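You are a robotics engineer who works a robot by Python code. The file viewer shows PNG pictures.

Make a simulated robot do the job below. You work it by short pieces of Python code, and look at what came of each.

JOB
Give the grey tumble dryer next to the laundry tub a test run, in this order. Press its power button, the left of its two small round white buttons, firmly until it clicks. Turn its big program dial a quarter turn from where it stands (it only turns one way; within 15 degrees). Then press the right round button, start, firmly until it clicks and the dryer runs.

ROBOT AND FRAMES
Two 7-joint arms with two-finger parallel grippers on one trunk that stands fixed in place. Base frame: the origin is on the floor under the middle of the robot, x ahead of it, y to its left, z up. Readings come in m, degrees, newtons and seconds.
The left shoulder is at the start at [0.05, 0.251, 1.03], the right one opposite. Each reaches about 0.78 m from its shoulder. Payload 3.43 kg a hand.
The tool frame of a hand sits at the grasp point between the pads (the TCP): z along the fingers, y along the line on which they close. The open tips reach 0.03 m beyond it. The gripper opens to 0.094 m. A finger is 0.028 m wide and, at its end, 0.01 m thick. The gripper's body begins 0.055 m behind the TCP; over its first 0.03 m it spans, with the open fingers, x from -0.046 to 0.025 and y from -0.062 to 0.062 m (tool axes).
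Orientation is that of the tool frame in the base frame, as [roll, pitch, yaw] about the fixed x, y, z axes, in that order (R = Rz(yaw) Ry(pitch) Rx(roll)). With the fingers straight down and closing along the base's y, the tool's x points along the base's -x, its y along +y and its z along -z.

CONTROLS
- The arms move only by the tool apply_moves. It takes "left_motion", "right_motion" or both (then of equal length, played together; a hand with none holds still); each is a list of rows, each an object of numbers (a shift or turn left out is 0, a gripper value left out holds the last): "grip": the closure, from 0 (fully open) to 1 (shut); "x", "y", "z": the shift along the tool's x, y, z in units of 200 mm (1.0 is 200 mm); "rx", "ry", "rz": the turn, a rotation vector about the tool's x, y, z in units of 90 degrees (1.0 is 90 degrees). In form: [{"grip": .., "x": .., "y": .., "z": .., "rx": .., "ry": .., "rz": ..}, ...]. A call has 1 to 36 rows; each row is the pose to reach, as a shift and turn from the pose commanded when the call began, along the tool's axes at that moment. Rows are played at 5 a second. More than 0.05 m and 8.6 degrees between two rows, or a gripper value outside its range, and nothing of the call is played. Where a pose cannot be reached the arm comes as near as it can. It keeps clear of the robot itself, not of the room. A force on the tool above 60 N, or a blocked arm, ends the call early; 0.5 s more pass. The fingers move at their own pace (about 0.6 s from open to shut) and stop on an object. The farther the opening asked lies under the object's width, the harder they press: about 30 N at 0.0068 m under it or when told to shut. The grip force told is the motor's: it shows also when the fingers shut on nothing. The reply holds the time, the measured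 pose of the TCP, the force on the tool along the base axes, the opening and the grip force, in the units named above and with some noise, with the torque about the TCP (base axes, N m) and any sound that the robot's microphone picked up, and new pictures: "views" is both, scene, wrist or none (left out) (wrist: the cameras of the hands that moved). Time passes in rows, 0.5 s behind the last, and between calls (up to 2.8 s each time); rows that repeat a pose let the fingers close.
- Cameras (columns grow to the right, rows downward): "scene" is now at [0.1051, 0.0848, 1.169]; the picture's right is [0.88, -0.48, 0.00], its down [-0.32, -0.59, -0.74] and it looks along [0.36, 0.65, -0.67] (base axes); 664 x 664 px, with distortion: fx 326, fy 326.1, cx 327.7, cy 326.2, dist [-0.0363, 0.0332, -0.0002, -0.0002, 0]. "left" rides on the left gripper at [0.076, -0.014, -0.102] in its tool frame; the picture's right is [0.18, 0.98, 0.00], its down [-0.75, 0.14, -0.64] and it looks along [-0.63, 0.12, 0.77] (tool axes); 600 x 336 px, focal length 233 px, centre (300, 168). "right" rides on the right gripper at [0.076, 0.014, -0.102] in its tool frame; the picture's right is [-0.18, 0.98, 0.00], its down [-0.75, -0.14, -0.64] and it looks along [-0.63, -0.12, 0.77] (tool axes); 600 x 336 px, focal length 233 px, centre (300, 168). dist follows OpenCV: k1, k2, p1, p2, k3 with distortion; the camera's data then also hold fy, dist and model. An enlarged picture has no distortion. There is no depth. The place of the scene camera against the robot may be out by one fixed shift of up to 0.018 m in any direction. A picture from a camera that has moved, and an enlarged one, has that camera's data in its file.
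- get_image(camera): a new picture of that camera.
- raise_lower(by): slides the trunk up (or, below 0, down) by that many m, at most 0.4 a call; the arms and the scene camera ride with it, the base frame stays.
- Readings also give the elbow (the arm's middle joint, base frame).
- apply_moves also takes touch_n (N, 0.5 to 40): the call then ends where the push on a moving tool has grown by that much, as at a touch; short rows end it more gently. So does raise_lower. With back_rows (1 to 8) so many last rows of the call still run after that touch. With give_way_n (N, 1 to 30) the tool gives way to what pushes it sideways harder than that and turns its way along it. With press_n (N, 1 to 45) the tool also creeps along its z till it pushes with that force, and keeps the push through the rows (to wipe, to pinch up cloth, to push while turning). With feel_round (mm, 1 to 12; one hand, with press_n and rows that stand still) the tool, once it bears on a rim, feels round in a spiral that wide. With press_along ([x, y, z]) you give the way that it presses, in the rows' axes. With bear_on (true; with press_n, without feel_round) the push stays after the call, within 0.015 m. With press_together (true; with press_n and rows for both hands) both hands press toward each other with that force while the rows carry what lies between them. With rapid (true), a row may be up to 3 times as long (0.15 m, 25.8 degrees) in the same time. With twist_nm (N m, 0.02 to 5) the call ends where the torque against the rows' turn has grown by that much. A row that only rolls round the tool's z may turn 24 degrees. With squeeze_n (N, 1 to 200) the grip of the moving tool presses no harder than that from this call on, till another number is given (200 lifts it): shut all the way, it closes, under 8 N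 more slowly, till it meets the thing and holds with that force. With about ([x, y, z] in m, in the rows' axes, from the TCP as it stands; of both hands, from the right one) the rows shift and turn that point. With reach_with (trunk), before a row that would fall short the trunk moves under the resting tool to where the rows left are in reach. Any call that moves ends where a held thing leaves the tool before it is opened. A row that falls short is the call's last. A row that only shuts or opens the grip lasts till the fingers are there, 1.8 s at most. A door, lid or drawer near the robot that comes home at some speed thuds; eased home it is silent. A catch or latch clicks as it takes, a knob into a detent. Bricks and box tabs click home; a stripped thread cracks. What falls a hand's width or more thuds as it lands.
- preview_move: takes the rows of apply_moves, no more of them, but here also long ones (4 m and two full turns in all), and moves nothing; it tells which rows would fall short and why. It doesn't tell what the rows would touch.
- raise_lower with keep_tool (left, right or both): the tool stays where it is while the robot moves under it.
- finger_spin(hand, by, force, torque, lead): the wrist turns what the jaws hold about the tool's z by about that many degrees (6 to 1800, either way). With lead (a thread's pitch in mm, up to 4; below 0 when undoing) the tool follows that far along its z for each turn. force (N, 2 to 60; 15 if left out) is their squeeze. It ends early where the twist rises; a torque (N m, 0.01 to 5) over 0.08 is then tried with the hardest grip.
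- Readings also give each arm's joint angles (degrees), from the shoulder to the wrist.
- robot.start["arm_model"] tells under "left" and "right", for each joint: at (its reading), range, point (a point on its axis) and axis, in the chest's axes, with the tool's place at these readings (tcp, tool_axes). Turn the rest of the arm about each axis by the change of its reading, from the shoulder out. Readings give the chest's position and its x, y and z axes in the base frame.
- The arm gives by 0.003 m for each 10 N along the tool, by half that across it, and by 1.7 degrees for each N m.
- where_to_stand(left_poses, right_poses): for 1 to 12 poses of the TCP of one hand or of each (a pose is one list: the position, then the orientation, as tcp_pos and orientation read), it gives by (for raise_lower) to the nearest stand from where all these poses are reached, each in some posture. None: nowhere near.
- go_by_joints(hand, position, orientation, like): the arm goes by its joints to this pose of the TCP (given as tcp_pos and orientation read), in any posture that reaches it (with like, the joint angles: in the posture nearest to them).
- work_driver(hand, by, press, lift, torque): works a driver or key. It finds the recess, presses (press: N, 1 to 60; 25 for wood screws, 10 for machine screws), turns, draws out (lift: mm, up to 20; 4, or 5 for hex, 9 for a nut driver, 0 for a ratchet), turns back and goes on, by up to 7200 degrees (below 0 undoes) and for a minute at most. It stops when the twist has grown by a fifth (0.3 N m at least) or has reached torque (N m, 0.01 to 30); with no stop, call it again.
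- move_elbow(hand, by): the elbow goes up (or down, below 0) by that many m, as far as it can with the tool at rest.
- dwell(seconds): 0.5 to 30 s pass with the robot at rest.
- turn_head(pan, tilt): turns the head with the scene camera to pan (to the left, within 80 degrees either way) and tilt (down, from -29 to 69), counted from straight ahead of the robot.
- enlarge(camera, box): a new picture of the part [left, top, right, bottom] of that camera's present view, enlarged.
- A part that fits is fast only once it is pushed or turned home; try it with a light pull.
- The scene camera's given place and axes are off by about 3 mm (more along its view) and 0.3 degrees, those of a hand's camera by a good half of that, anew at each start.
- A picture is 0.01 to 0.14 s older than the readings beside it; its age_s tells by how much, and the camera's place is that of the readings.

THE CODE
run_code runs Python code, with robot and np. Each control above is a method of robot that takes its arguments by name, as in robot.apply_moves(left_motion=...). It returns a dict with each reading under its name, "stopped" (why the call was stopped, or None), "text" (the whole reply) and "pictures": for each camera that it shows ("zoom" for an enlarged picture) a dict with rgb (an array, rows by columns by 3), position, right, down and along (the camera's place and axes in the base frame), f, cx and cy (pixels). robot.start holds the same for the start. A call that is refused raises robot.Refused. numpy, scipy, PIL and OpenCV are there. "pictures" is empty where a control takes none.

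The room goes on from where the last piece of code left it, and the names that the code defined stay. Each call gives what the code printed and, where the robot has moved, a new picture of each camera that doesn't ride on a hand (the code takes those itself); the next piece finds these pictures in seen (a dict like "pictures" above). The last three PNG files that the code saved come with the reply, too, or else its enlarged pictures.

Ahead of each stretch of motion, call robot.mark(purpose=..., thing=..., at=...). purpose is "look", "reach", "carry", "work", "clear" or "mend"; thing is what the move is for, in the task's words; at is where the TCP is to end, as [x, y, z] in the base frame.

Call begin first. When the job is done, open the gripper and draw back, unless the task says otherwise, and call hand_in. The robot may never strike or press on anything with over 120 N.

Request:
begin()

```text
The code runs in /workdir/runs/start0.
time_s: 0.0
left_tcp_pos: [0.3335, 0.3533, 1.0103]
left_orientation: [179.9, 0.1, 180.0]
left_wrist_force: [0.3, -0.8, 0.0]
left_moment: [0.04, -0.03, -0.05]
left_finger_gap: 0.0941
left_finger_force: 0.1
left_joint angles: [-5.3, 122.2, 22.5, 115.7, 125.6, -89.0, 33.5]
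left_elbow: [0.0875, 0.5007, 1.1939]
right_tcp_pos: [0.341, 0.0097, 0.9616]
right_orientation: [-179.9, 0.1, -180.0]
right_wrist_force: [-1.1, 0.6, 0.8]
right_moment: [0.0, 0.0, 0.01]
right_finger_gap: 0.094
right_finger_force: 0.2
right_joint angles: [108.0, 9.0, -85.3, 99.5, -71.2, 94.3, -88.1]
right_elbow: [0.3339, -0.2797, 1.1217]
trunk travel left (down, up): [-0.246, 0.186]
chest position: [-0.0002, 0.0006, 1.0298]
chest axes: [[1.0, 0.0, 0.0], [0.0, 1.0, 0.0], [0.0, 0.0, 1.0]]
head pan, tilt: [61.1, 42.2]
at 0 s; pictures: scene
```

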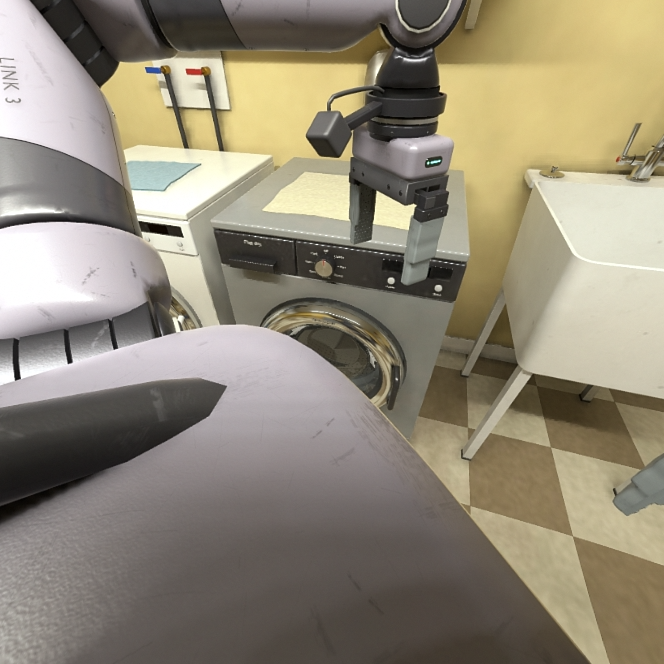

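```python
print({k:v for k,v in robot.start.items() if k not in('pictures','text')})
from PIL import Image
p=robot.start['pictures']['scene']
print({k:v for k,v in p.items() if k!='rgb'})
z=robot.enlarge(camera='scene',box=[280,210,470,330])
zs=z['pictures']['zoom']
print({k:v for k,v in zs.items() if k!='rgb'}, zs['rgb'].shape)
Image.fromarray(zs['rgb']).save('z1.png')
for c in('left','right'):
    r=robot.get_image(camera=c)
    Image.fromarray(r['pictures'][c]['rgb']).save(c+'.png')
    print({k:v for k,v in r['pictures'][c].items() if k!='rgb'})
    globals()[c+'0']=r['pictures'][c]
```

```text
{'stopped': None, 'time_s': 0.0, 'left_tcp_pos': [0.3335, 0.3533, 1.0103], 'left_orientation': [179.9, 0.1, 180.0], 'left_wrist_force': [0.3, -0.8, 0.0], 'left_moment': [0.04, -0.03, -0.05], 'left_finger_gap': 0.0941, 'left_finger_force': 0.1, 'left_joint angles': [-5.3, 122.2, 22.5, 115.7, 125.6, -89.0, 33.5], 'left_elbow': [0.0875, 0.5007, 1.1939], 'right_tcp_pos': [0.341, 0.0097, 0.9616], 'right_orientation': [-179.9, 0.1, -180.0], 'right_wrist_force': [-1.1, 0.6, 0.8], 'right_moment': [0.0, 0.0, 0.01], 'right_finger_gap': 0.094, 'right_finger_force': 0.2, 'right_joint angles': [108.0, 9.0, -85.3, 99.5, -71.2, 94.3, -88.1], 'right_elbow': [0.3339, -0.2797, 1.1217], 'trunk travel left (down, up)': [-0.246, 0.186], 'chest position': [-0.0002, 0.0006, 1.0298], 'chest axes': [[1.0, 0.0, 0.0], [0.0, 1.0, 0.0], [0.0, 0.0, 1.0]], 'head pan, tilt': [61.1, 42.2], 'arm_model': {'left': {'at': [-5.28, 122.23, 22.52, 115.74, 125.56, -89.03, 33.49], 'range': [[-66.0, 170.0], [-23.0, 147.0], [-147.0, 147.0], [2.0, 144.0], [-164.0, 164.0], [-115.0, 115.0], [-172.0, 172.0]], 'point': [[0.05, 0.1867, 0.0], [0.05, 0.2511, 0.0], [0.0544, 0.3267, 0.0474], [0.0836, 0.4988, 0.1628], [0.1696, 0.4614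, 0.1729], [0.3329, 0.3535, 0.1697], [0.333, 0.3535, 0.1147]], 'axis': [[0.0, -1.0, 0.0], [0.9958, 0.0, -0.092], [-0.0491, -0.8459, -0.5311], [0.3095, 0.4927, -0.8133], [-0.8341, 0.5514, 0.0165], [-0.5515, -0.8342, -0.0001], [-0.0004, 0.0001, 1.0]], 'slides': [False, False, False, False, False, False, False], 'tcp': [0.333, 0.3534, -0.0203], 'tool_axes': [[-1.0, -0.0004, -0.0004], [-0.0004, 1.0, -0.0001], [0.0004, -0.0001, -1.0]]}, 'right': {'at': [107.98, 8.98, -85.28, 99.46, -71.19, 94.27, -88.06], 'range': [[-66.0, 170.0], [-23.0, 147.0], [-147.0, 147.0], [2.0, 144.0], [-164.0, 164.0], [-115.0, 115.0], [-172.0, 172.0]], 'point': [[0.05, -0.1867, 0.0], [0.05, -0.2511, 0.0], [0.1339, -0.2651, 0.0272], [0.3321, -0.2779, 0.0933], [0.3479, -0.1859, 0.1065], [0.3414, 0.0093, 0.1211], [0.3414, 0.0093, 0.0661]], 'axis': [[0.0, -1.0, 0.0], [0.3086, 0.0, -0.9512], [0.9395, -0.156, 0.3049], [-0.3198, -0.0812, 0.944], [-0.0335, 0.9967, 0.0744], [-0.9994, -0.0336, 0.0], [0.0, 0.0, -1.0]], 'slides': [False, False, False, False, False, False, False], 'tcp': [0.3413, 0.0093, -0.0689], 'tool_axes': [[-1.0, 0.0003, 0.0], [0.0003, 1.0, 0.0], [0.0, 0.0, -1.0]]}}}
{'position': array([0.1051, 0.0848, 1.169 ]), 'right': array([ 0.8756, -0.483 ,  0.    ]), 'down': array([-0.3247, -0.5887, -0.7402]), 'along': array([ 0.3575,  0.6482, -0.6723]), 'f': 326.0, 'cx': 327.7, 'cy': 326.2, 'fy': 326.1, 'dist': array([-0.0363,  0.0332, -0.0002, -0.0002,  0.    ]), 'model': 'radial', 'age_s': 0.022}
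{'position': array([0.1051, 0.0848, 1.169 ]), 'right': array([ 0.8756, -0.483 ,  0.    ]), 'down': array([-0.3247, -0.5887, -0.7402]), 'along': array([ 0.3575,  0.6482, -0.6723]), 'f': 1130.7, 'cx': 166.2, 'cy': 528.3, 'age_s': 0.022} (664, 664, 3)
{'position': array([0.2577, 0.3382, 1.1129]), 'right': array([-0.1851,  0.9827, -0.0015]), 'down': array([0.753 , 0.1427, 0.6423]), 'along': array([ 0.6315,  0.1178, -0.7665]), 'f': 233.0, 'cx': 300.0, 'cy': 168.0, 'age_s': 0.031}
{'position': array([0.2655, 0.0252, 1.0632]), 'right': array([0.1853, 0.9827, 0.0012]), 'down': array([ 0.7533, -0.1428,  0.6421]), 'along': array([ 0.6311, -0.1181, -0.7666]), 'f': 233.0, 'cx': 300.0, 'cy': 168.0, 'age_s': 0.032}
at 0 s; pictures: z1.png, left.png, right.png
```

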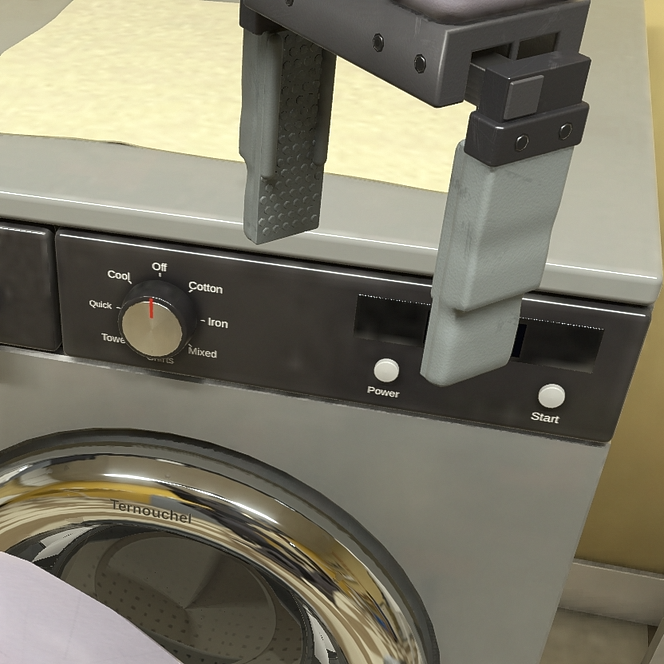

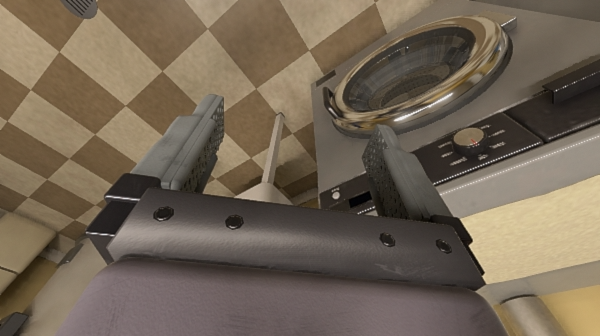

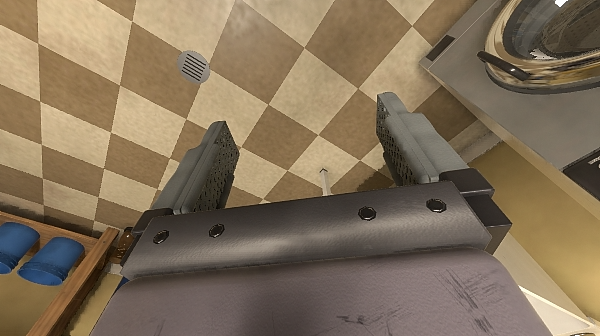

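```python
def zoom(cam,box,name):
    z=robot.enlarge(camera=cam,box=box)['pictures']['zoom']
    Image.fromarray(z['rgb']).save(name+'.png')
    print(name,{k:v for k,v in z.items() if k!='rgb'}, z['rgb'].shape)
    return z
zl1=zoom('left',[420,100,540,180],'zl1')
zl2=zoom('left',[300,160,400,220],'zl2')
zs2=zoom('scene',[290,230,360,300],'zs2')
```

```text
zl1 {'position': array([0.2577, 0.3382, 1.1129]), 'right': array([-0.1851,  0.9827, -0.0015]), 'down': array([0.753 , 0.1427, 0.6423]), 'along': array([ 0.6315,  0.1178, -0.7665]), 'f': 978.8, 'cx': -456.0, 'cy': 285.6, 'age_s': 0.031} (336, 600, 3)
zl2 {'position': array([0.2577, 0.3382, 1.1129]), 'right': array([-0.1851,  0.9827, -0.0015]), 'down': array([0.753 , 0.1427, 0.6423]), 'along': array([ 0.6315,  0.1178, -0.7665]), 'f': 1305.1, 'cx': 20.0, 'cy': 44.8, 'age_s': 0.031} (336, 600, 3)
zs2 {'position': array([0.1051, 0.0848, 1.169 ]), 'right': array([ 0.8756, -0.483 ,  0.    ]), 'down': array([-0.3247, -0.5887, -0.7402]), 'along': array([ 0.3575,  0.6482, -0.6723]), 'f': 3080.0, 'cx': 357.7, 'cy': 911.1, 'age_s': 0.022} (664, 664, 3)
at 0 s; pictures: zl1.png, zl2.png, zs2.png
```

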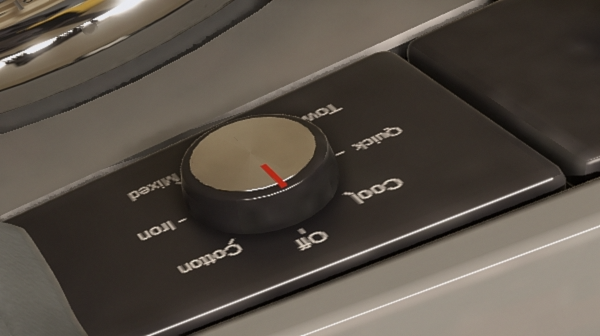

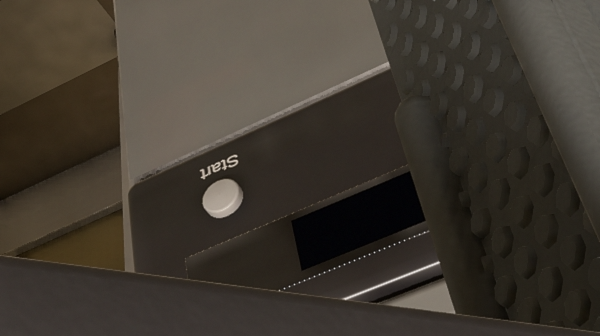

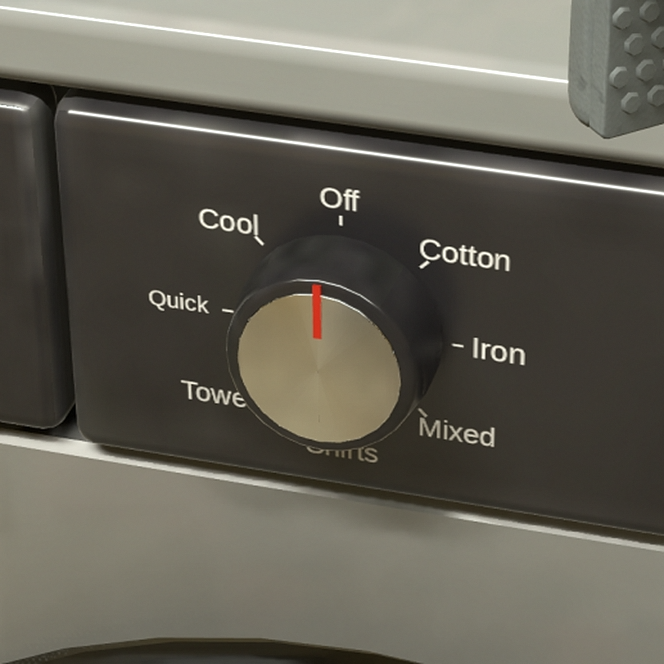

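```python
zs3=zoom('scene',[375,250,455,310],'zs3')
def ray(p,u,v):
    d=np.array(p['along'])+np.array(p['right'])*(u-p['cx'])/p['f']+np.array(p['down'])*(v-p['cy'])/p.get('fy',p['f'])
    return np.array(p['position']),d/np.linalg.norm(d)
def tri(*rays):
    A=np.zeros((3,3));b=np.zeros(3)
    for o,d in rays:
        M=np.eye(3)-np.outer(d,d);A+=M;b+=M@o
    x=np.linalg.solve(A,b)
    return x,[round(float(np.linalg.norm((np.eye(3)-np.outer(d,d))@(x-o))),4) for o,d in rays]
def proj(p,X):
    d=np.array(X)-p['position'];z=d@p['along']
    return np.array([p['cx']+p['f']*(d@p['right'])/z,p['cy']+p['f']*(d@p['down'])/z])
np.set_printoptions(precision=4,suppress=True)
print('dial',tri(ray(zs2,319,368),ray(zl1,252,153)))
print('redin',tri(ray(zs2,317,338),ray(zl1,264,166)))
print('redout',tri(ray(zs2,316.5,286),ray(zl1,283,187)))
print('Off tick',tri(ray(zs2,341,220),ray(zl1,303,231)))
print('iron tick',tri(ray(zs2,458,345),ray(zl1,182,221)))
print('quick tick',tri(ray(zs2,228,311),ray(zl1,340,153)))
print('Q',tri(ray(zs2,156,297),ray(zl1,395,132)))
print('start',tri(ray(zs,551,397),ray(zl2,220,197)))
print('corner',tri(ray(zs,610,442),ray(zl2,131,184)))
print('corner2',tri(ray(zs2,66,108),ray(zl1,558,178)))
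```

```text
zs3 {'position': array([0.1051, 0.0848, 1.169 ]), 'right': array([ 0.8756, -0.483 ,  0.    ]), 'down': array([-0.3247, -0.5887, -0.7402]), 'along': array([ 0.3575,  0.6482, -0.6723]), 'f': 2681.9, 'cx': -389.8, 'cy': 713.9, 'age_s': 0.022} (664, 664, 3)
dial (array([0.4371, 0.7067, 0.7242]), [0.0007, 0.0007])
redin (array([0.4392, 0.7109, 0.7305]), [0.001, 0.001])
redout (array([0.4406, 0.7129, 0.7448]), [0.0013, 0.0013])
Off tick (array([0.4588, 0.7335, 0.7491]), [0.001, 0.001])
iron tick (array([0.4777, 0.6997, 0.7231]), [0.0022, 0.0022])
quick tick (array([0.4321, 0.7517, 0.7193]), [0.0001, 0.0001])
Q (array([0.4176, 0.7683, 0.7194]), [0.0003, 0.0003])
start (array([0.6234, 0.4925, 0.7383]), [0.0062, 0.0062])
corner (array([0.6577, 0.4648, 0.7057]), [0.0044, 0.0044])
corner2 (array([0.4062, 0.7993, 0.7662]), [0.0018, 0.0018])
at 0 s; pictures: zs3.png
```

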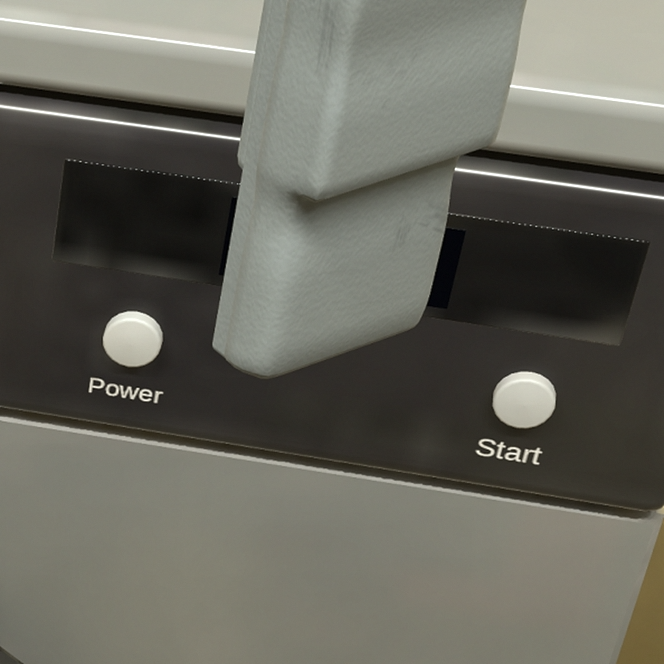

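```python
def hdir(p,a,b):
    n=np.cross(ray(p,*a)[1],ray(p,*b)[1]);d=np.cross(n,[0,0,1]);d/=np.linalg.norm(d);return d,np.degrees(np.arctan2(d[1],d[0]))
print(hdir(zs,(60,235),(645,311)))
print(hdir(zs2,(70,112),(660,192)))
print(hdir(zs3,(0,417),(650,518)))
print(hdir(zl1,(150,334),(555,178)))
T=np.array(robot.start['left_tcp_pos'])
for dx in(-0.014,0.014):
  for dy in (0.047,0.057,-0.047,-0.057):
    print(dx,dy,proj(zs,T+[dx,dy,-0.03]), proj(left0,T+[dx,dy,-0.03]))
zs4=zoom('scene',[580,440,664,530],'zs4')
T=np.array(robot.start['right_tcp_pos'])
for dx in(-0.014,0.014):
  for dy in (0.047,0.057):
    print(dx,dy,proj(zs4,T+[dx,dy,-0.03]))
zr=zoom('right',[400,0,600,200],'zr')
zs5=zoom('scene',[180,120,520,460],'zs5')
```

```text
(array([-0.7224,  0.6915,  0.    ]), np.float64(136.25015048522837))
(array([-0.715 ,  0.6992,  0.    ]), np.float64(135.64005668078164))
(array([-0.7189,  0.6951,  0.    ]), np.float64(135.96268334102783))
(array([ 0.6981, -0.716 ,  0.    ]), np.float64(-45.72610989384095))
-0.014 0.047 [264.1402 207.742 ] [378.389 121.123]
-0.014 0.057 [249.433  196.6959] [393.1206 123.7224]
-0.014 -0.047 [429.2387 331.7413] [227.5193  94.5028]
-0.014 -0.057 [450.2786 347.5436] [210.0206  91.4152]
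0.014 0.047 [328.109  190.8266] [362.7326 155.7806]
0.014 0.057 [312.7718 180.2994] [376.0135 157.8598]
0.014 -0.047 [499.4944 308.4638] [227.9981 134.6878]
0.014 -0.057 [521.2325 323.3846] [212.5199 132.2646]
zs4 {'position': array([0.1051, 0.0848, 1.169 ]), 'right': array([ 0.8756, -0.483 ,  0.    ]), 'down': array([-0.3247, -0.5887, -0.7402]), 'along': array([ 0.3575,  0.6482, -0.6723]), 'f': 2376.9, 'cx': -1809.0, 'cy': -827.5, 'age_s': 0.022} (664, 664, 3)
-0.014 0.047 [429.5098 467.084 ]
-0.014 0.057 [315.1156 368.5619]
0.014 0.047 [584.9585 317.2604]
0.014 0.057 [471.1439 226.9899]
zr {'position': array([0.2655, 0.0252, 1.0632]), 'right': array([0.1853, 0.9827, 0.0012]), 'down': array([ 0.7533, -0.1428,  0.6421]), 'along': array([ 0.6311, -0.1181, -0.7666]), 'f': 391.5, 'cx': 96.0, 'cy': 282.2, 'age_s': 0.032} (336, 600, 3)
zs5 {'position': array([0.1051, 0.0848, 1.169 ]), 'right': array([ 0.8756, -0.483 ,  0.    ]), 'down': array([-0.3247, -0.5887, -0.7402]), 'along': array([ 0.3575,  0.6482, -0.6723]), 'f': 630.5, 'cx': 288.2, 'cy': 402.3, 'age_s': 0.022} (664, 664, 3)
at 0 s; pictures: zs4.png, zr.png, zs5.png
```

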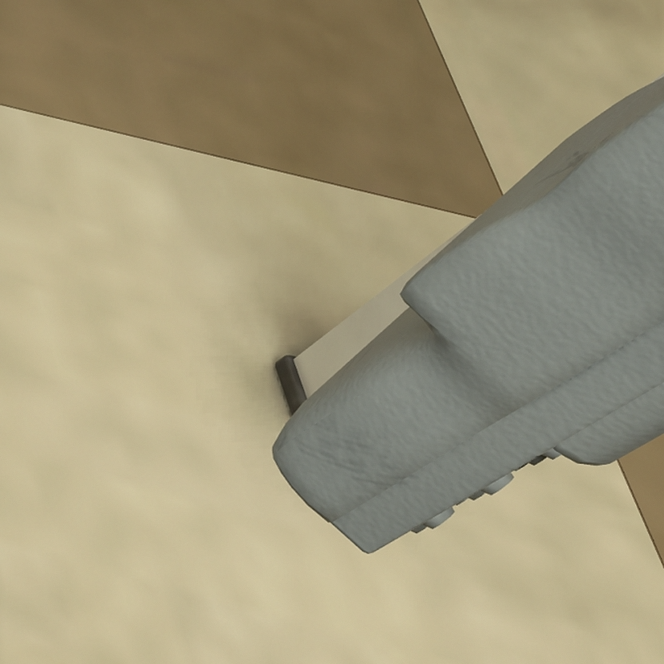

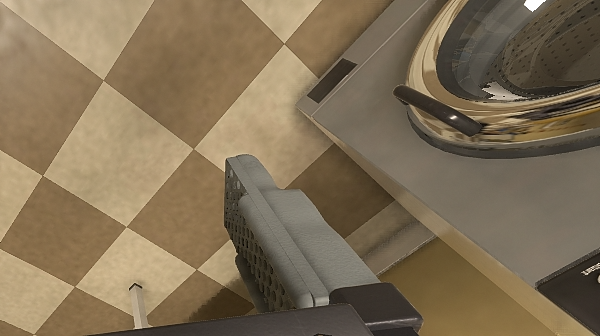

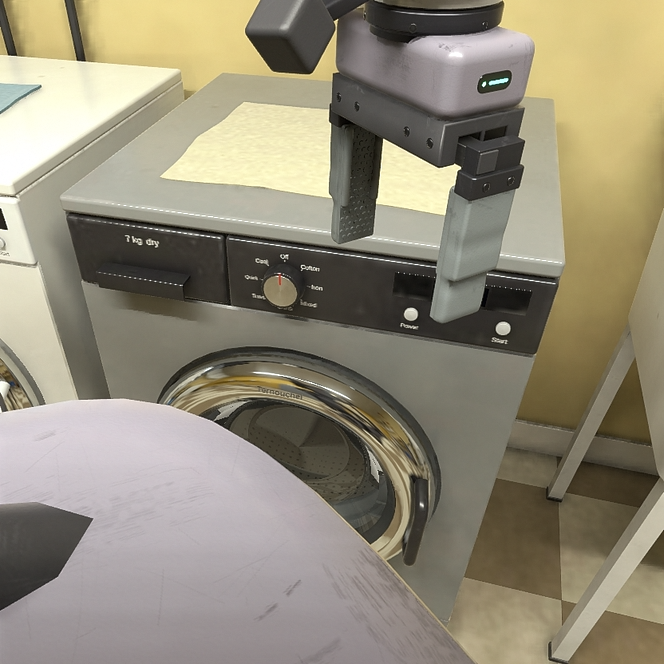

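```python
from scipy.optimize import least_squares
from scipy.spatial.transform import Rotation as Rot
TL=np.array(robot.start['left_tcp_pos']);TR=np.array(robot.start['right_tcp_pos'])
obs=[(zs,TL+[-.014,.047,-.03],(257,244)),(zs,TL+[.014,.047,-.03],(318,228)),(zs,TL+[-.014,-.047,-.03],(421,373)),(zs,TL+[-.014,-.057,-.03],(440,388)),(zs,TL+[.014,-.057,-.03],(510,362)),(zs4,TR+[-.014,.047,-.03],(368,552)),(zs4,TR+[-.014,.057,-.03],(268,455))]
f=lambda s:np.concatenate([(proj(p,X-s)-uv)/p['f'] for p,X,uv in obs])
r=least_squares(f,np.zeros(3));S=r.x;print(S,r.fun)
def sray(p,u,v):
    o,d=ray(p,u,v);return o+S,d
for n,a,b in [('dial',(zs2,319,368),(zl1,252,153)),('redout',(zs2,316.5,286),(zl1,283,187)),('off',(zs2,341,220),(zl1,303,231)),('iron',(zs2,458,345),(zl1,182,221)),('quick',(zs2,228,311),(zl1,340,153)),('Q',(zs2,156,297),(zl1,395,132)),('start',(zs3,524,403),(zl2,220,197)),('S',(zs3,483,447),(zl2,233,161)),('corner',(zs,610,442),(zl2,131,184))]:
    x,e=tri(sray(*a),ray(*b));print(n,x,e,x@[.7071,.7071,0])
```

```text
[0.0032 0.0028 0.0115] [ 0.0018 -0.0016  0.0039 -0.0029  0.     -0.0022  0.0014 -0.001   0.0016
 -0.0001 -0.0004  0.0027 -0.0047  0.0018]
dial [0.4177 0.667  0.7661] [0.0007, 0.0007] 0.7670128010198891
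redout [0.4193 0.6695 0.7875] [0.0013, 0.0013] 0.7698924689383762
off [0.434  0.6848 0.794 ] [0.0009, 0.0009] 0.7910462680686472
iron [0.4541 0.6597 0.7659] [0.0013, 0.0013] 0.7875466308585367
quick [0.4122 0.706  0.7632] [0.0007, 0.0007] 0.7907179841012801
Q [0.3993 0.7216 0.7628] [0.0007, 0.0007] 0.792577153482322
start [0.6073 0.4834 0.7606] [0.0017, 0.0017] 0.7712176419091046
S [0.6041 0.49   0.7428] [0.0017, 0.0017] 0.7736476617252503
corner [0.6416 0.4576 0.7281] [0.0001, 0.0001] 0.7772064401476972
at 0 s; pictures: none, as the robot has not moved
```

```python
n=np.array([np.cos(np.radians(45)),np.sin(np.radians(45)),0])
def onplane(r,d0,n_=None):
    n_=n if n_ is None else n_
    o,d=r;return o+d*(d0-o@n_)/(d@n_)
Pw=onplane(sray(zs3,132,342),0.776);St=onplane(sray(zs3,524,403),0.776);Di=onplane(sray(zs2,319,368),0.762)
print(Pw,St,Di)
last=robot.start
def pose(r=None):
    r=r or last
    return np.array(r['left_tcp_pos']),Rot.from_euler('xyz',r['left_orientation'],degrees=True)
def frame(n_,roll=0):
    x=np.array([0,0,-1.]);y=np.cross(n_,x)
    return Rot.from_matrix(np.c_[x,y,n_])*Rot.from_euler('z',roll,degrees=True)
def row(p0,R0,p,R,g=None):
    d=R0.inv().apply(p-p0)/0.2;rv=(R0.inv()*R).as_rotvec(degrees=True)/90
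    o=dict(x=float(d[0]),y=float(d[1]),z=float(d[2]),rx=float(rv[0]),ry=float(rv[1]),rz=float(rv[2]))
    if g is not None:o['grip']=float(g)
    return o
def path(p1,R1,N,g0=None,g1=None,ctrl=None,frm=None):
    p0,R0=frm or pose();rv=(R0.inv()*R1).as_rotvec();rows=[]
    for i in range(1,N+1):
        t=i/N;s=0.5*(1-np.cos(np.pi*t))*0.7+0.3*t
        p=p0+(p1-p0)*s if ctrl is None else (1-s)**2*p0+2*s*(1-s)*ctrl+s*s*p1
        rows.append(row(p0,R0,p,R0*Rot.from_rotvec(rv*s),None if g1 is None else g0+(g1-g0)*min(1,t*1.3)))
    return rows
def show(r):
    print({k:v for k,v in r.items() if not k.startswith('right') and k not in('pictures','text','chest axes')})
R1=frame(n);pre=Pw-n*0.12
rows=path(pre,R1,18,0,1)
print(robot.preview_move(left_motion=rows)['text'])
p0,R0=pose()
more=[row(p0,R0,Pw-n*.03,R1),row(p0,R0,Di-n*.07,R1),row(p0,R0,Di-n*.01,R1),row(p0,R0,Di-n*.01,frame(n,90)),row(p0,R0,Di-n*.07,frame(n,90)),row(p0,R0,St-n*.07,frame(n,90)),row(p0,R0,St-n*.03,frame(n,90))]
print(robot.preview_move(left_motion=rows+more)['text'])
print(R1.as_euler('xyz',degrees=True))
```

```text
[0.5356 0.5619 0.7557] [0.6103 0.4871 0.756 ] [0.4147 0.6629 0.7694]
left hand would fall short: row 15, 16, 17, 18 (row 15: joint 1, 2 at its end (1 is at the shoulder); short by 0.014 m and 4.0 degrees; another posture of the arm reaches the last pose; with reach_with the robot looks for a place from which the rows are in reach)
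left hand would fall short: row 15, 16, 17, 18, 19, 20, 21, 22, 23, 24, 25 (row 15: joint 1, 2 at its end (1 is at the shoulder); short by 0.014 m and 4.0 degrees; another posture of the arm reaches the last pose; with reach_with the robot looks for a place from which the rows are in reach)
[-45.  90.   0.]
at 0 s; pictures: scene
```

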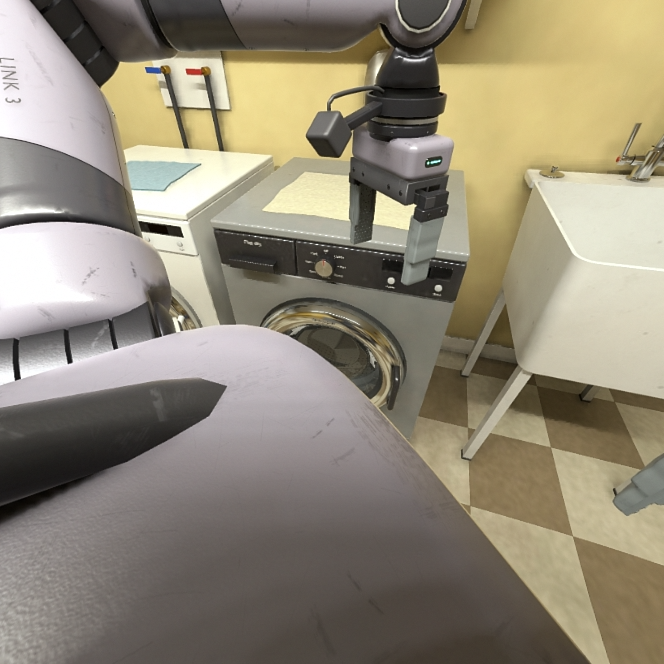

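```python
M=robot.start['arm_model']['left'];chest=np.array(robot.start['chest position'])
lo,hi=np.array(M['range']).T
def fk(q):
    R=np.eye(3);t=np.zeros(3);pts=[]
    for i in range(7):
        a=np.array(M['axis'][i]);p=np.array(M['point'][i]);pts.append(R@p+t+chest)
        Ri=Rot.from_rotvec(a/np.linalg.norm(a)*np.radians(q[i]-M['at'][i])).as_matrix()
        t=R@(p-Ri@p)+t;R=R@Ri
    return R@np.array(M['tcp'])+t+chest,Rot.from_matrix(R@np.array(M['tool_axes']).T),pts
def ik(p,R,q0,w=2e-5):
    def f(q):
        a,b,_=fk(q);return np.r_[a-p,0.2*(R.inv()*b).as_rotvec(),w*(q-q0)]
    r=least_squares(f,np.clip(q0,lo+1,hi-1),bounds=(lo,hi));return r.x,np.linalg.norm(r.fun[:6])
np.set_printoptions(precision=3,suppress=True,linewidth=160)
q0=np.array(M['at'])
for roll in(0,-45,-90,90):
  for seed in([-5,60,20,100,125,-30,33],[-10,30,0,100,125,0,33],[-20,10,-20,100,125,0,0]):
    q,e=ik(pre,frame(n,roll),np.array(seed,float));print(roll,q.round(0),round(e,4),fk(q)[2][3])
for roll in(-90,-45,45,90):
    print(roll,robot.preview_move(left_motion=path(pre,frame(n,roll),26,0,1))['text'])
```

```text
0 [ -5.  42. -19. 104. -55. -68.  97.] 0.0 [0.05  0.444 0.802]
0 [ -7.  36. -13. 104. 121.  63. -87.] 0.0 [0.04  0.422 0.785]
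0 [ -8.  27.  -5. 104. 117.  56. -92.] 0.0 [0.031 0.387 0.765]
-45 [ -9.  21.   0. 104. 115.  50. -51.] 0.0 [0.028 0.358 0.752]
-45 [ -8.  26.  -4. 104. 117.  55. -48.] 0.0 [0.03  0.382 0.762]
-45 [ -8.  18.   3. 104. 114.  47. -52.] 0.0 [0.028 0.345 0.747]
-90 [ -8.  12.   8. 104. 111.  41. -11.] 0.0 [0.03  0.314 0.739]
-90 [ -8.  17.   4. 104. 113.  46.  -8.] 0.0 [0.028 0.34  0.746]
-90 [ -8.  10.   9. 104. 110.  39. -12.] 0.0 [0.031 0.305 0.737]
90 [  8. -23.  42. 104. 144.   4. 104.] 0.0002 [0.104 0.148 0.755]
90 [  8. -23.  42. 104. 144.   4. 104.] 0.0002 [0.104 0.148 0.755]
90 [  8. -23.  42. 104. 144.   4. 103.] 0.0003 [0.104 0.148 0.755]
-90 left hand would fall short: row 18, 19, 20, 21, 22, 23, 24, 25, 26 (row 18: joint 7 at its end (1 is at the shoulder); short by 0.014 m and 7.0 degrees; another posture of the arm reaches the last pose; with reach_with the robot looks for a place from which the rows are in reach)
-45 every row is in reach
45 left hand would fall short: row 21, 22, 23, 24, 25, 26 (row 21: joint 1, 2 at its end (1 is at the shoulder); short by 0.008 m and 2.0 degrees; another posture of the arm reaches the last pose; with reach_with the robot looks for a place from which the rows are in reach)
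90 left hand would fall short: row 21, 22, 23, 24, 25, 26 (row 21: joint 1, 2 at its end (1 is at the shoulder); short by 0.011 m and 3.0 degrees; another posture of the arm reaches the last pose; with reach_with the robot looks for a place from which the rows are in reach)
at 0 s; pictures: scene
```

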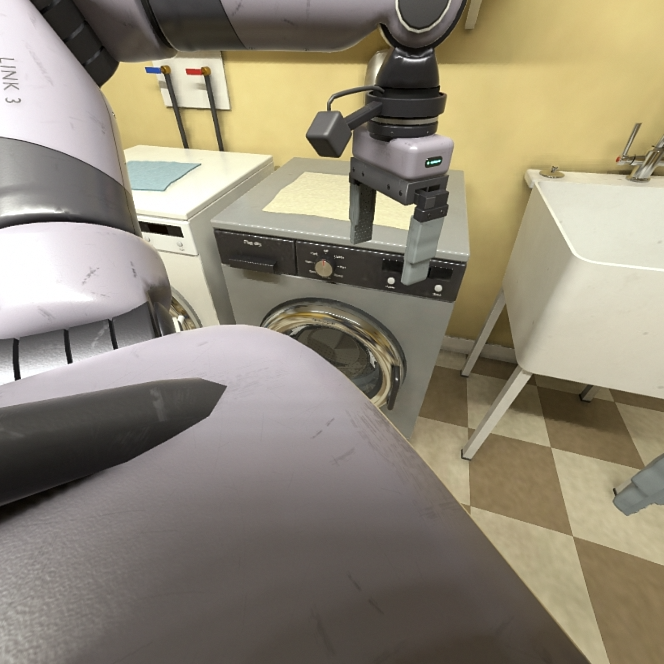

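```python
for roll in(-45,-35,-25,-15):
    Rr=frame(n,roll);rows=path(pre,Rr,22,0,1)
    more=[row(p0,R0,Pw-n*.02,Rr),row(p0,R0,Di-n*.07,Rr),row(p0,R0,Di-n*.0,Rr),row(p0,R0,Di-n*.0,frame(n,roll+90)),row(p0,R0,Di-n*.07,frame(n,roll+90)),row(p0,R0,St-n*.07,frame(n,roll+90)),row(p0,R0,St-n*.02,frame(n,roll+90))]
    print(roll,robot.preview_move(left_motion=rows+more)['text'])
for qe in([-7,36,-13,104,121,63,-87],[-5,42,-19,104,-55,-68,97]):
  for s in np.linspace(0,1,6):
    a,b,pts=fk(q0+(np.array(qe)-q0)*s);print(a,b.as_matrix()[:,2],pts[3])
```

```text
-45 every row is in reach
-35 every row is in reach
-25 every row is in reach
-15 every row is in reach
[0.333 0.354 1.01 ] [ 0. -0. -1.] [0.083 0.499 1.193]
[0.416 0.336 0.979] [ 0.386 -0.475 -0.791] [0.077 0.538 1.11 ]
[0.486 0.357 0.969] [ 0.746 -0.572 -0.341] [0.069 0.549 1.019]
[0.522 0.415 0.937] [ 0.963 -0.266  0.044] [0.059 0.532 0.929]
[0.511 0.469 0.861] [0.956 0.247 0.16 ] [0.049 0.489 0.849]
[0.451 0.475 0.756] [0.715 0.699 0.006] [0.04  0.423 0.786]
[0.333 0.354 1.01 ] [ 0. -0. -1.] [0.083 0.499 1.193]
[0.39 0.47 0.95] [ 0.244  0.237 -0.94 ] [0.077 0.536 1.115]
[0.417 0.558 0.885] [ 0.374  0.493 -0.785] [0.07  0.549 1.031]
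[0.428 0.595 0.823] [ 0.459  0.689 -0.561] [0.062 0.538 0.946]
[0.439 0.568 0.777] [ 0.571  0.767 -0.292] [0.055 0.502 0.868]
[0.451 0.476 0.755] [ 0.715  0.699 -0.005] [0.049 0.446 0.803]
at 0 s; pictures: scene
```

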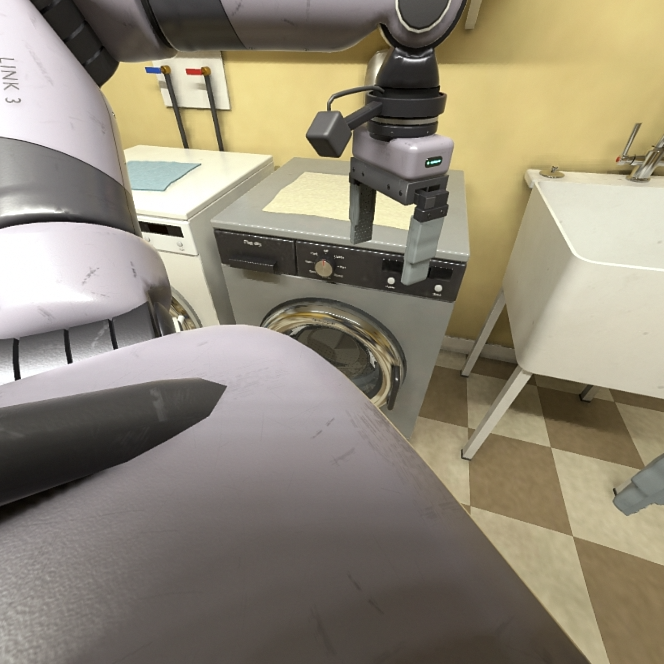

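```python
np.set_printoptions(precision=4,suppress=True,linewidth=160)
Rr=frame(n,-25)
robot.mark(purpose='reach',thing='power button',at=[float(v) for v in pre])
last=robot.apply_moves(left_motion=path(pre,Rr,22,0,1),views='wrist');show(last)
w1=last['pictures']['left'];Image.fromarray(w1['rgb']).resize((1200,672),Image.LANCZOS).save('w1.png')
print(proj(w1,Pw),proj(w1,St),proj(w1,Di))
r1=last
```

```text
{'stopped': None, 'time_s': 4.8, 'left_tcp_pos': [0.4491, 0.4754, 0.7568], 'left_orientation': [-90.4, 65.3, -45.3], 'left_wrist_force': [-0.2, 0.3, 0.0], 'left_moment': [0.0, 0.0, 0.01], 'left_finger_gap': 0.0, 'left_finger_force': 23.5, 'left_joint angles': [5.3, 54.2, -38.2, 104.1, -46.7, -80.1, 130.8], 'left_elbow': [0.0823, 0.4853, 0.8461], "left joints allow a turn about the tool's z of": [340.0, -70.0], 'trunk travel left (down, up)': [-0.246, 0.186], 'chest position': [-0.0002, 0.0006, 1.0298], 'head pan, tilt': [61.1, 42.2]}
[300.4668  80.136 ] [190.4249   1.8284] [401.6031 170.9539]
at 5 s; pictures: scene, w1.png
```

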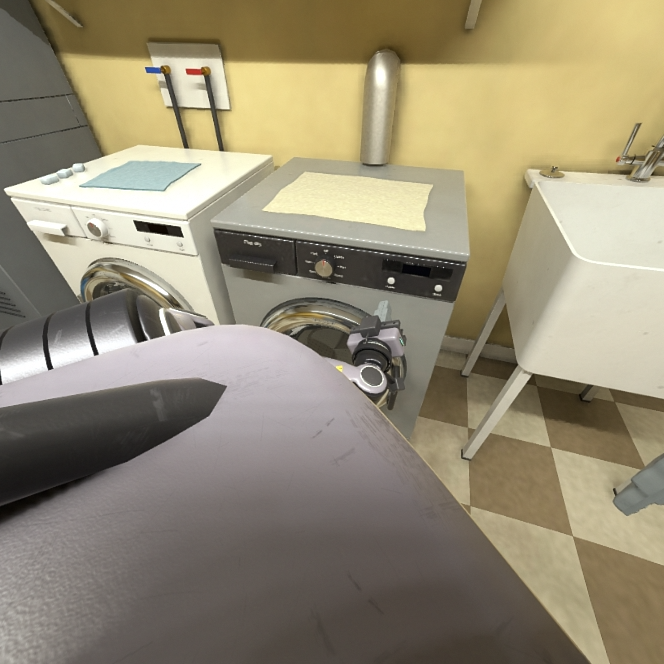

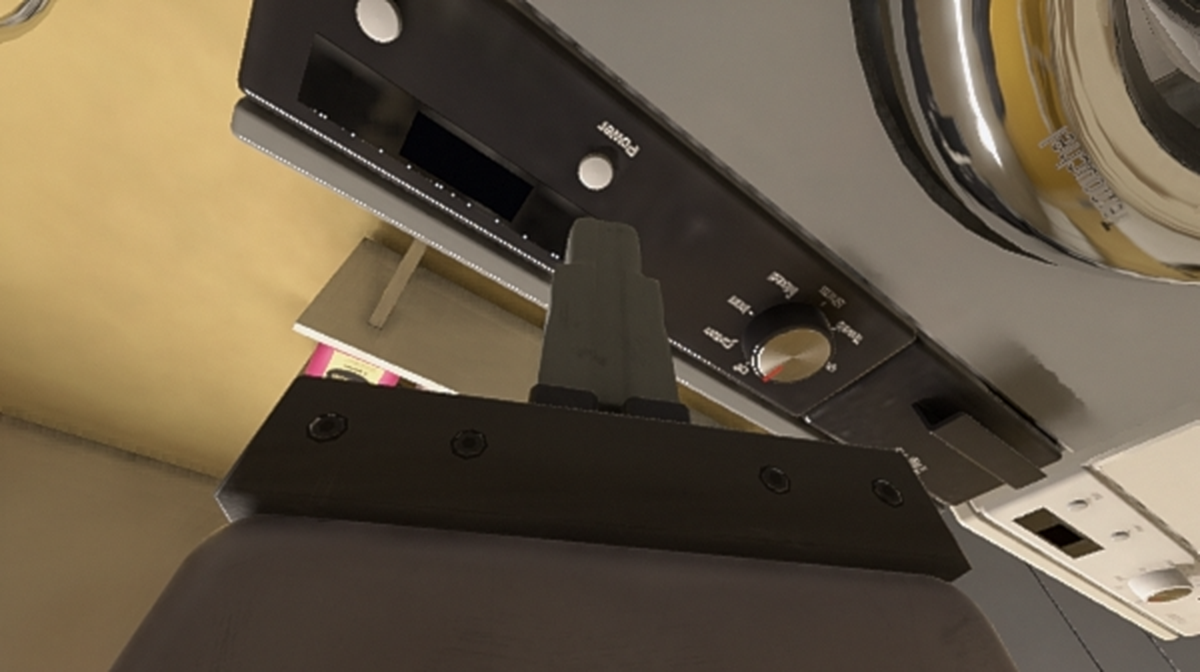

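```python
a1=zoom('left',[250,55,350,111],'a1');a2=zoom('left',[140,0,240,56],'a2');a3=zoom('left',[335,130,459,200],'a3')
```

```text
a1 {'position': array([0.4094, 0.3712, 0.6929]), 'right': array([-0.5782,  0.5755, -0.5785]), 'down': array([-0.7659, -0.1386,  0.6277]), 'along': array([0.2811, 0.806 , 0.5209]), 'f': 1398.3, 'cx': 300.0, 'cy': 678.0, 'age_s': 0.046} (336, 600, 3)
a2 {'position': array([0.4094, 0.3712, 0.6929]), 'right': array([-0.5782,  0.5755, -0.5785]), 'down': array([-0.7659, -0.1386,  0.6277]), 'along': array([0.2811, 0.806 , 0.5209]), 'f': 1398.3, 'cx': 960.0, 'cy': 1008.0, 'age_s': 0.046} (336, 600, 3)
a3 {'position': array([0.4094, 0.3712, 0.6929]), 'right': array([-0.5782,  0.5755, -0.5785]), 'down': array([-0.7659, -0.1386,  0.6277]), 'along': array([0.2811, 0.806 , 0.5209]), 'f': 1118.6, 'cx': -165.6, 'cy': 182.4, 'age_s': 0.046} (336, 600, 3)
at 5 s; pictures: a1.png, a2.png, a3.png
```

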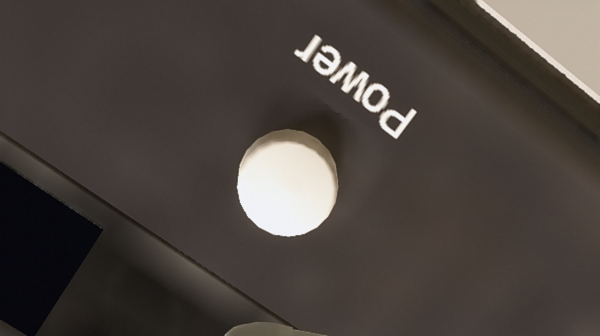

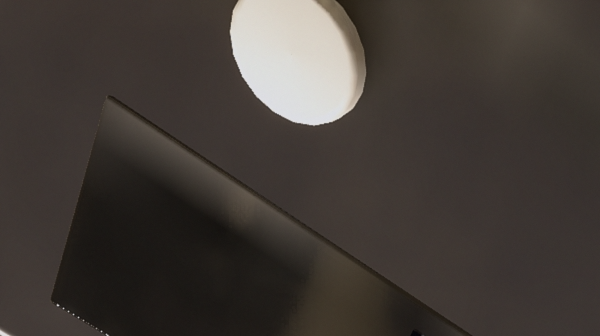

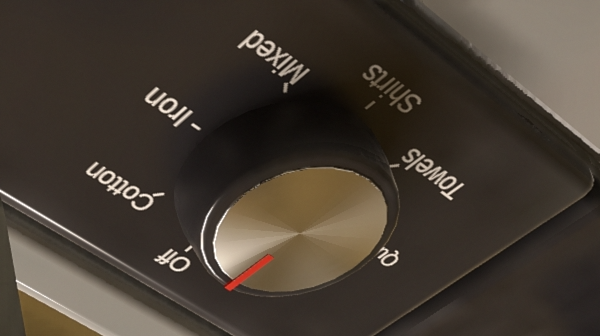

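```python
F={'dial':[(zs2,319,369),(zl1,252,153),(a3,301,233)],
'redin':[(zs2,317,338),(zl1,264,166),(a3,271,257)],
'redout':[(zs2,316.5,286),(zl1,283,187),(a3,227,289)],
'off':[(zs2,341,220),(zl1,303,231),(a3,188,248)],
'iron':[(zs2,458,345),(zl1,182,221),(a3,196,127)],
'start':[(zs3,524,403),(zl2,220,199),(a2,294,56)],
'power':[(zs3,132,342),None,(a1,287,188)],
'mixed':[(zs2,422,412),None,(a3,286,88)],
'dispBR':[(zs3,621,346),(zl2,186,257),(a2,108,96)]}
for k,(s,l,a) in F.items():
    x,e=tri(sray(*s),ray(*a));print(k,'s+a',x,e,round(x@n,4))
    if l:
        x,e=tri(ray(*l),ray(*a));print(k,'l+a',x,e,round(x@n,4))
        x,e=tri(sray(*s),ray(*l),ray(*a));print(k,'all',x,e,round(x@n,4))
print(hdir(w1,(244/2,91/2),(800/2,418/2)),hdir(w1,(520/2,0),(915/2,333/2)))
```

```text
dial s+a [0.4103 0.6534 0.7762] [0.0006, 0.0006] 0.7521
dial l+a [0.4118 0.6556 0.7775] [0.001, 0.001] 0.7548
dial all [0.4113 0.6549 0.7767] [0.0019, 0.002, 0.0005] 0.7539
redin s+a [0.4098 0.6529 0.7854] [0.0009, 0.0009] 0.7514
redin l+a [0.4117 0.655  0.787 ] [0.0012, 0.0012] 0.7543
redin all [0.411  0.6544 0.786 ] [0.0023, 0.0024, 0.0005] 0.7534
redout s+a [0.41   0.6532 0.7995] [0.001, 0.001] 0.7518
redout l+a [0.4121 0.6547 0.801 ] [0.0013, 0.0013] 0.7543
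redout all [0.4113 0.6543 0.8001] [0.0023, 0.0025, 0.0005] 0.7535
off s+a [0.4246 0.6676 0.8058] [0.001, 0.001] 0.7724
off l+a [0.4264 0.6696 0.8074] [0.0008, 0.0008] 0.775
off all [0.4257 0.669  0.8064] [0.0022, 0.002, 0.0004] 0.774
iron s+a [0.4452 0.6465 0.7761] [0.0006, 0.0006] 0.772
iron l+a [0.4473 0.6483 0.7774] [0.0013, 0.0013] 0.7747
iron all [0.4466 0.6478 0.7766] [0.002, 0.0023, 0.0006] 0.7738
start s+a [0.6055 0.4843 0.7598] [0.0008, 0.0008] 0.7706
start l+a [0.609  0.485  0.7611] [0.0019, 0.0019] 0.7736
start all [0.6076 0.4844 0.7604] [0.0017, 0.0026, 0.0017] 0.7722
power s+a [0.5311 0.5571 0.76  ] [0.0002, 0.0002] 0.7694
mixed s+a [0.4389 0.6525 0.7554] [0.0007, 0.0007] 0.7717
dispBR s+a [0.6222 0.4727 0.7797] [0.0009, 0.0009] 0.7742
dispBR l+a [0.6236 0.4729 0.7805] [0.0014, 0.0014] 0.7753
dispBR all [0.6231 0.4725 0.7801] [0.0009, 0.0014, 0.0015] 0.7747
(array([-0.7164,  0.6977,  0.    ]), np.float64(135.75534123724697)) (array([-0.8064,  0.5913,  0.    ]), np.float64(143.7501464925731))
at 5 s; pictures: none, as the robot has not moved
```

```python
n=np.array([np.cos(np.radians(45.3)),np.sin(np.radians(45.3)),0]);Rr=frame(n,-25)
Pw=np.array([0.5316,0.5578,0.7603]);St=np.array([0.6063,0.4845,0.7602]);Di=np.array([0.411,0.6545,0.7768])
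robot.mark(purpose='reach',thing='power button',at=[float(v) for v in Pw-n*0.038])
last=robot.apply_moves(left_motion=path(Pw-n*0.038,Rr,7));show(last)
robot.mark(purpose='work',thing='power button',at=[float(v) for v in Pw-n*0.026])
last=robot.apply_moves(left_motion=[dict(z=0.002*i/0.2) for i in range(1,12)],touch_n=14,views='wrist');show(last);print(last['text'])
print((pose()[0]-Pw)@n)
Image.fromarray(last['pictures']['left']['rgb']).resize((1200,672),Image.LANCZOS).save('w2.png')
b1=zoom('scene',[360,235,470,325],'b1')
```

```text
{'stopped': None, 'time_s': 6.4, 'left_tcp_pos': [0.5059, 0.532, 0.7582], 'left_orientation': [-90.3, 64.7, -45.2], 'left_wrist_force': [-0.1, 0.1, -0.4], 'left_moment': [0.01, 0.01, 0.02], 'left_finger_gap': 0.0, 'left_finger_force': 23.9, 'left_joint angles': [14.2, 53.4, -37.3, 89.2, -43.8, -67.4, 133.2], 'left_elbow': [0.1091, 0.4845, 0.8522], "left joints allow a turn about the tool's z of": [330.0, -100.0], 'trunk travel left (down, up)': [-0.246, 0.186], 'chest position': [-0.0002, 0.0006, 1.0299], 'head pan, tilt': [61.1, 42.2]}
{'stopped': "stopped in row 9 (left hand): the force on the tool changed by as much as was asked; the commanded pose now lies on the row's line, as far along as the tool got", 'time_s': 8.8, 'left_tcp_pos': [0.5126, 0.5391, 0.759], 'left_orientation': [-90.0, 64.8, -45.0], 'left_wrist_force': [-1.9, -1.7, 1.1], 'left_moment': [0.04, -0.03, -0.03], 'left_finger_gap': 0.0, 'left_finger_force': 24.1, 'left_joint angles': [15.4, 52.7, -37.1, 86.6, -44.1, -65.5, 133.4], 'left_elbow': [0.1171, 0.479, 0.8494], "left joints allow a turn about the tool's z of": [330.0, -130.0], 'trunk travel left (down, up)': [-0.246, 0.186], 'chest position': [-0.0004, 0.0004, 1.0299], 'head pan, tilt': [61.1, 42.2], 'heard': 'click',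 'stopped in row 9 (left hand)': "the force on the tool changed by as much as was asked; the commanded pose now lies on the row's line, as far along as the tool got"}
time_s: 8.8
left_tcp_pos: [0.5126, 0.5391, 0.759]
left_orientation: [-90.0, 64.8, -45.0]
left_wrist_force: [-1.9, -1.7, 1.1]
left_moment: [0.04, -0.03, -0.03]
left_finger_gap: 0.0
left_finger_force: 24.1
left_joint angles: [15.4, 52.7, -37.1, 86.6, -44.1, -65.5, 133.4]
left_elbow: [0.1171, 0.479, 0.8494]
right_tcp_pos: [0.3409, 0.0095, 0.9617]
right_orientation: [-179.9, 0.1, -180.0]
right_wrist_force: [1.6, 0.4, -1.4]
right_moment: [0.02, 0.04, 0.0]
right_finger_gap: 0.094
right_finger_force: 0.0
right_joint angles: [108.0, 9.0, -85.3, 99.5, -71.2, 94.3, -88.1]
right_elbow: [0.3339, -0.2797, 1.1217]
left joints allow a turn about the tool's z of: [330.0, -130.0]
trunk travel left (down, up): [-0.246, 0.186]
chest position: [-0.0004, 0.0004, 1.0299]
chest axes: [[1.0, 0.0, 0.0003], [0.0, 1.0, 0.0003], [-0.0003, -0.0003, 1.0]]
head pan, tilt: [61.1, 42.2]
heard: click
stopped in row 9 (left hand): the force on the tool changed by as much as was asked; the commanded pose now lies on the row's line, as far along as the tool got
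-0.0266564495148245
b1 {'position': array([0.1049, 0.0845, 1.1692]), 'right': array([ 0.8756, -0.483 ,  0.0001]), 'down': array([-0.3245, -0.5885, -0.7405]), 'along': array([ 0.3577,  0.6484, -0.6721]), 'f': 1947.9, 'cx': -193.0, 'cy': 609.8, 'age_s': 0.024} (664, 664, 3)
at 9 s; pictures: scene, w2.png, b1.png
```

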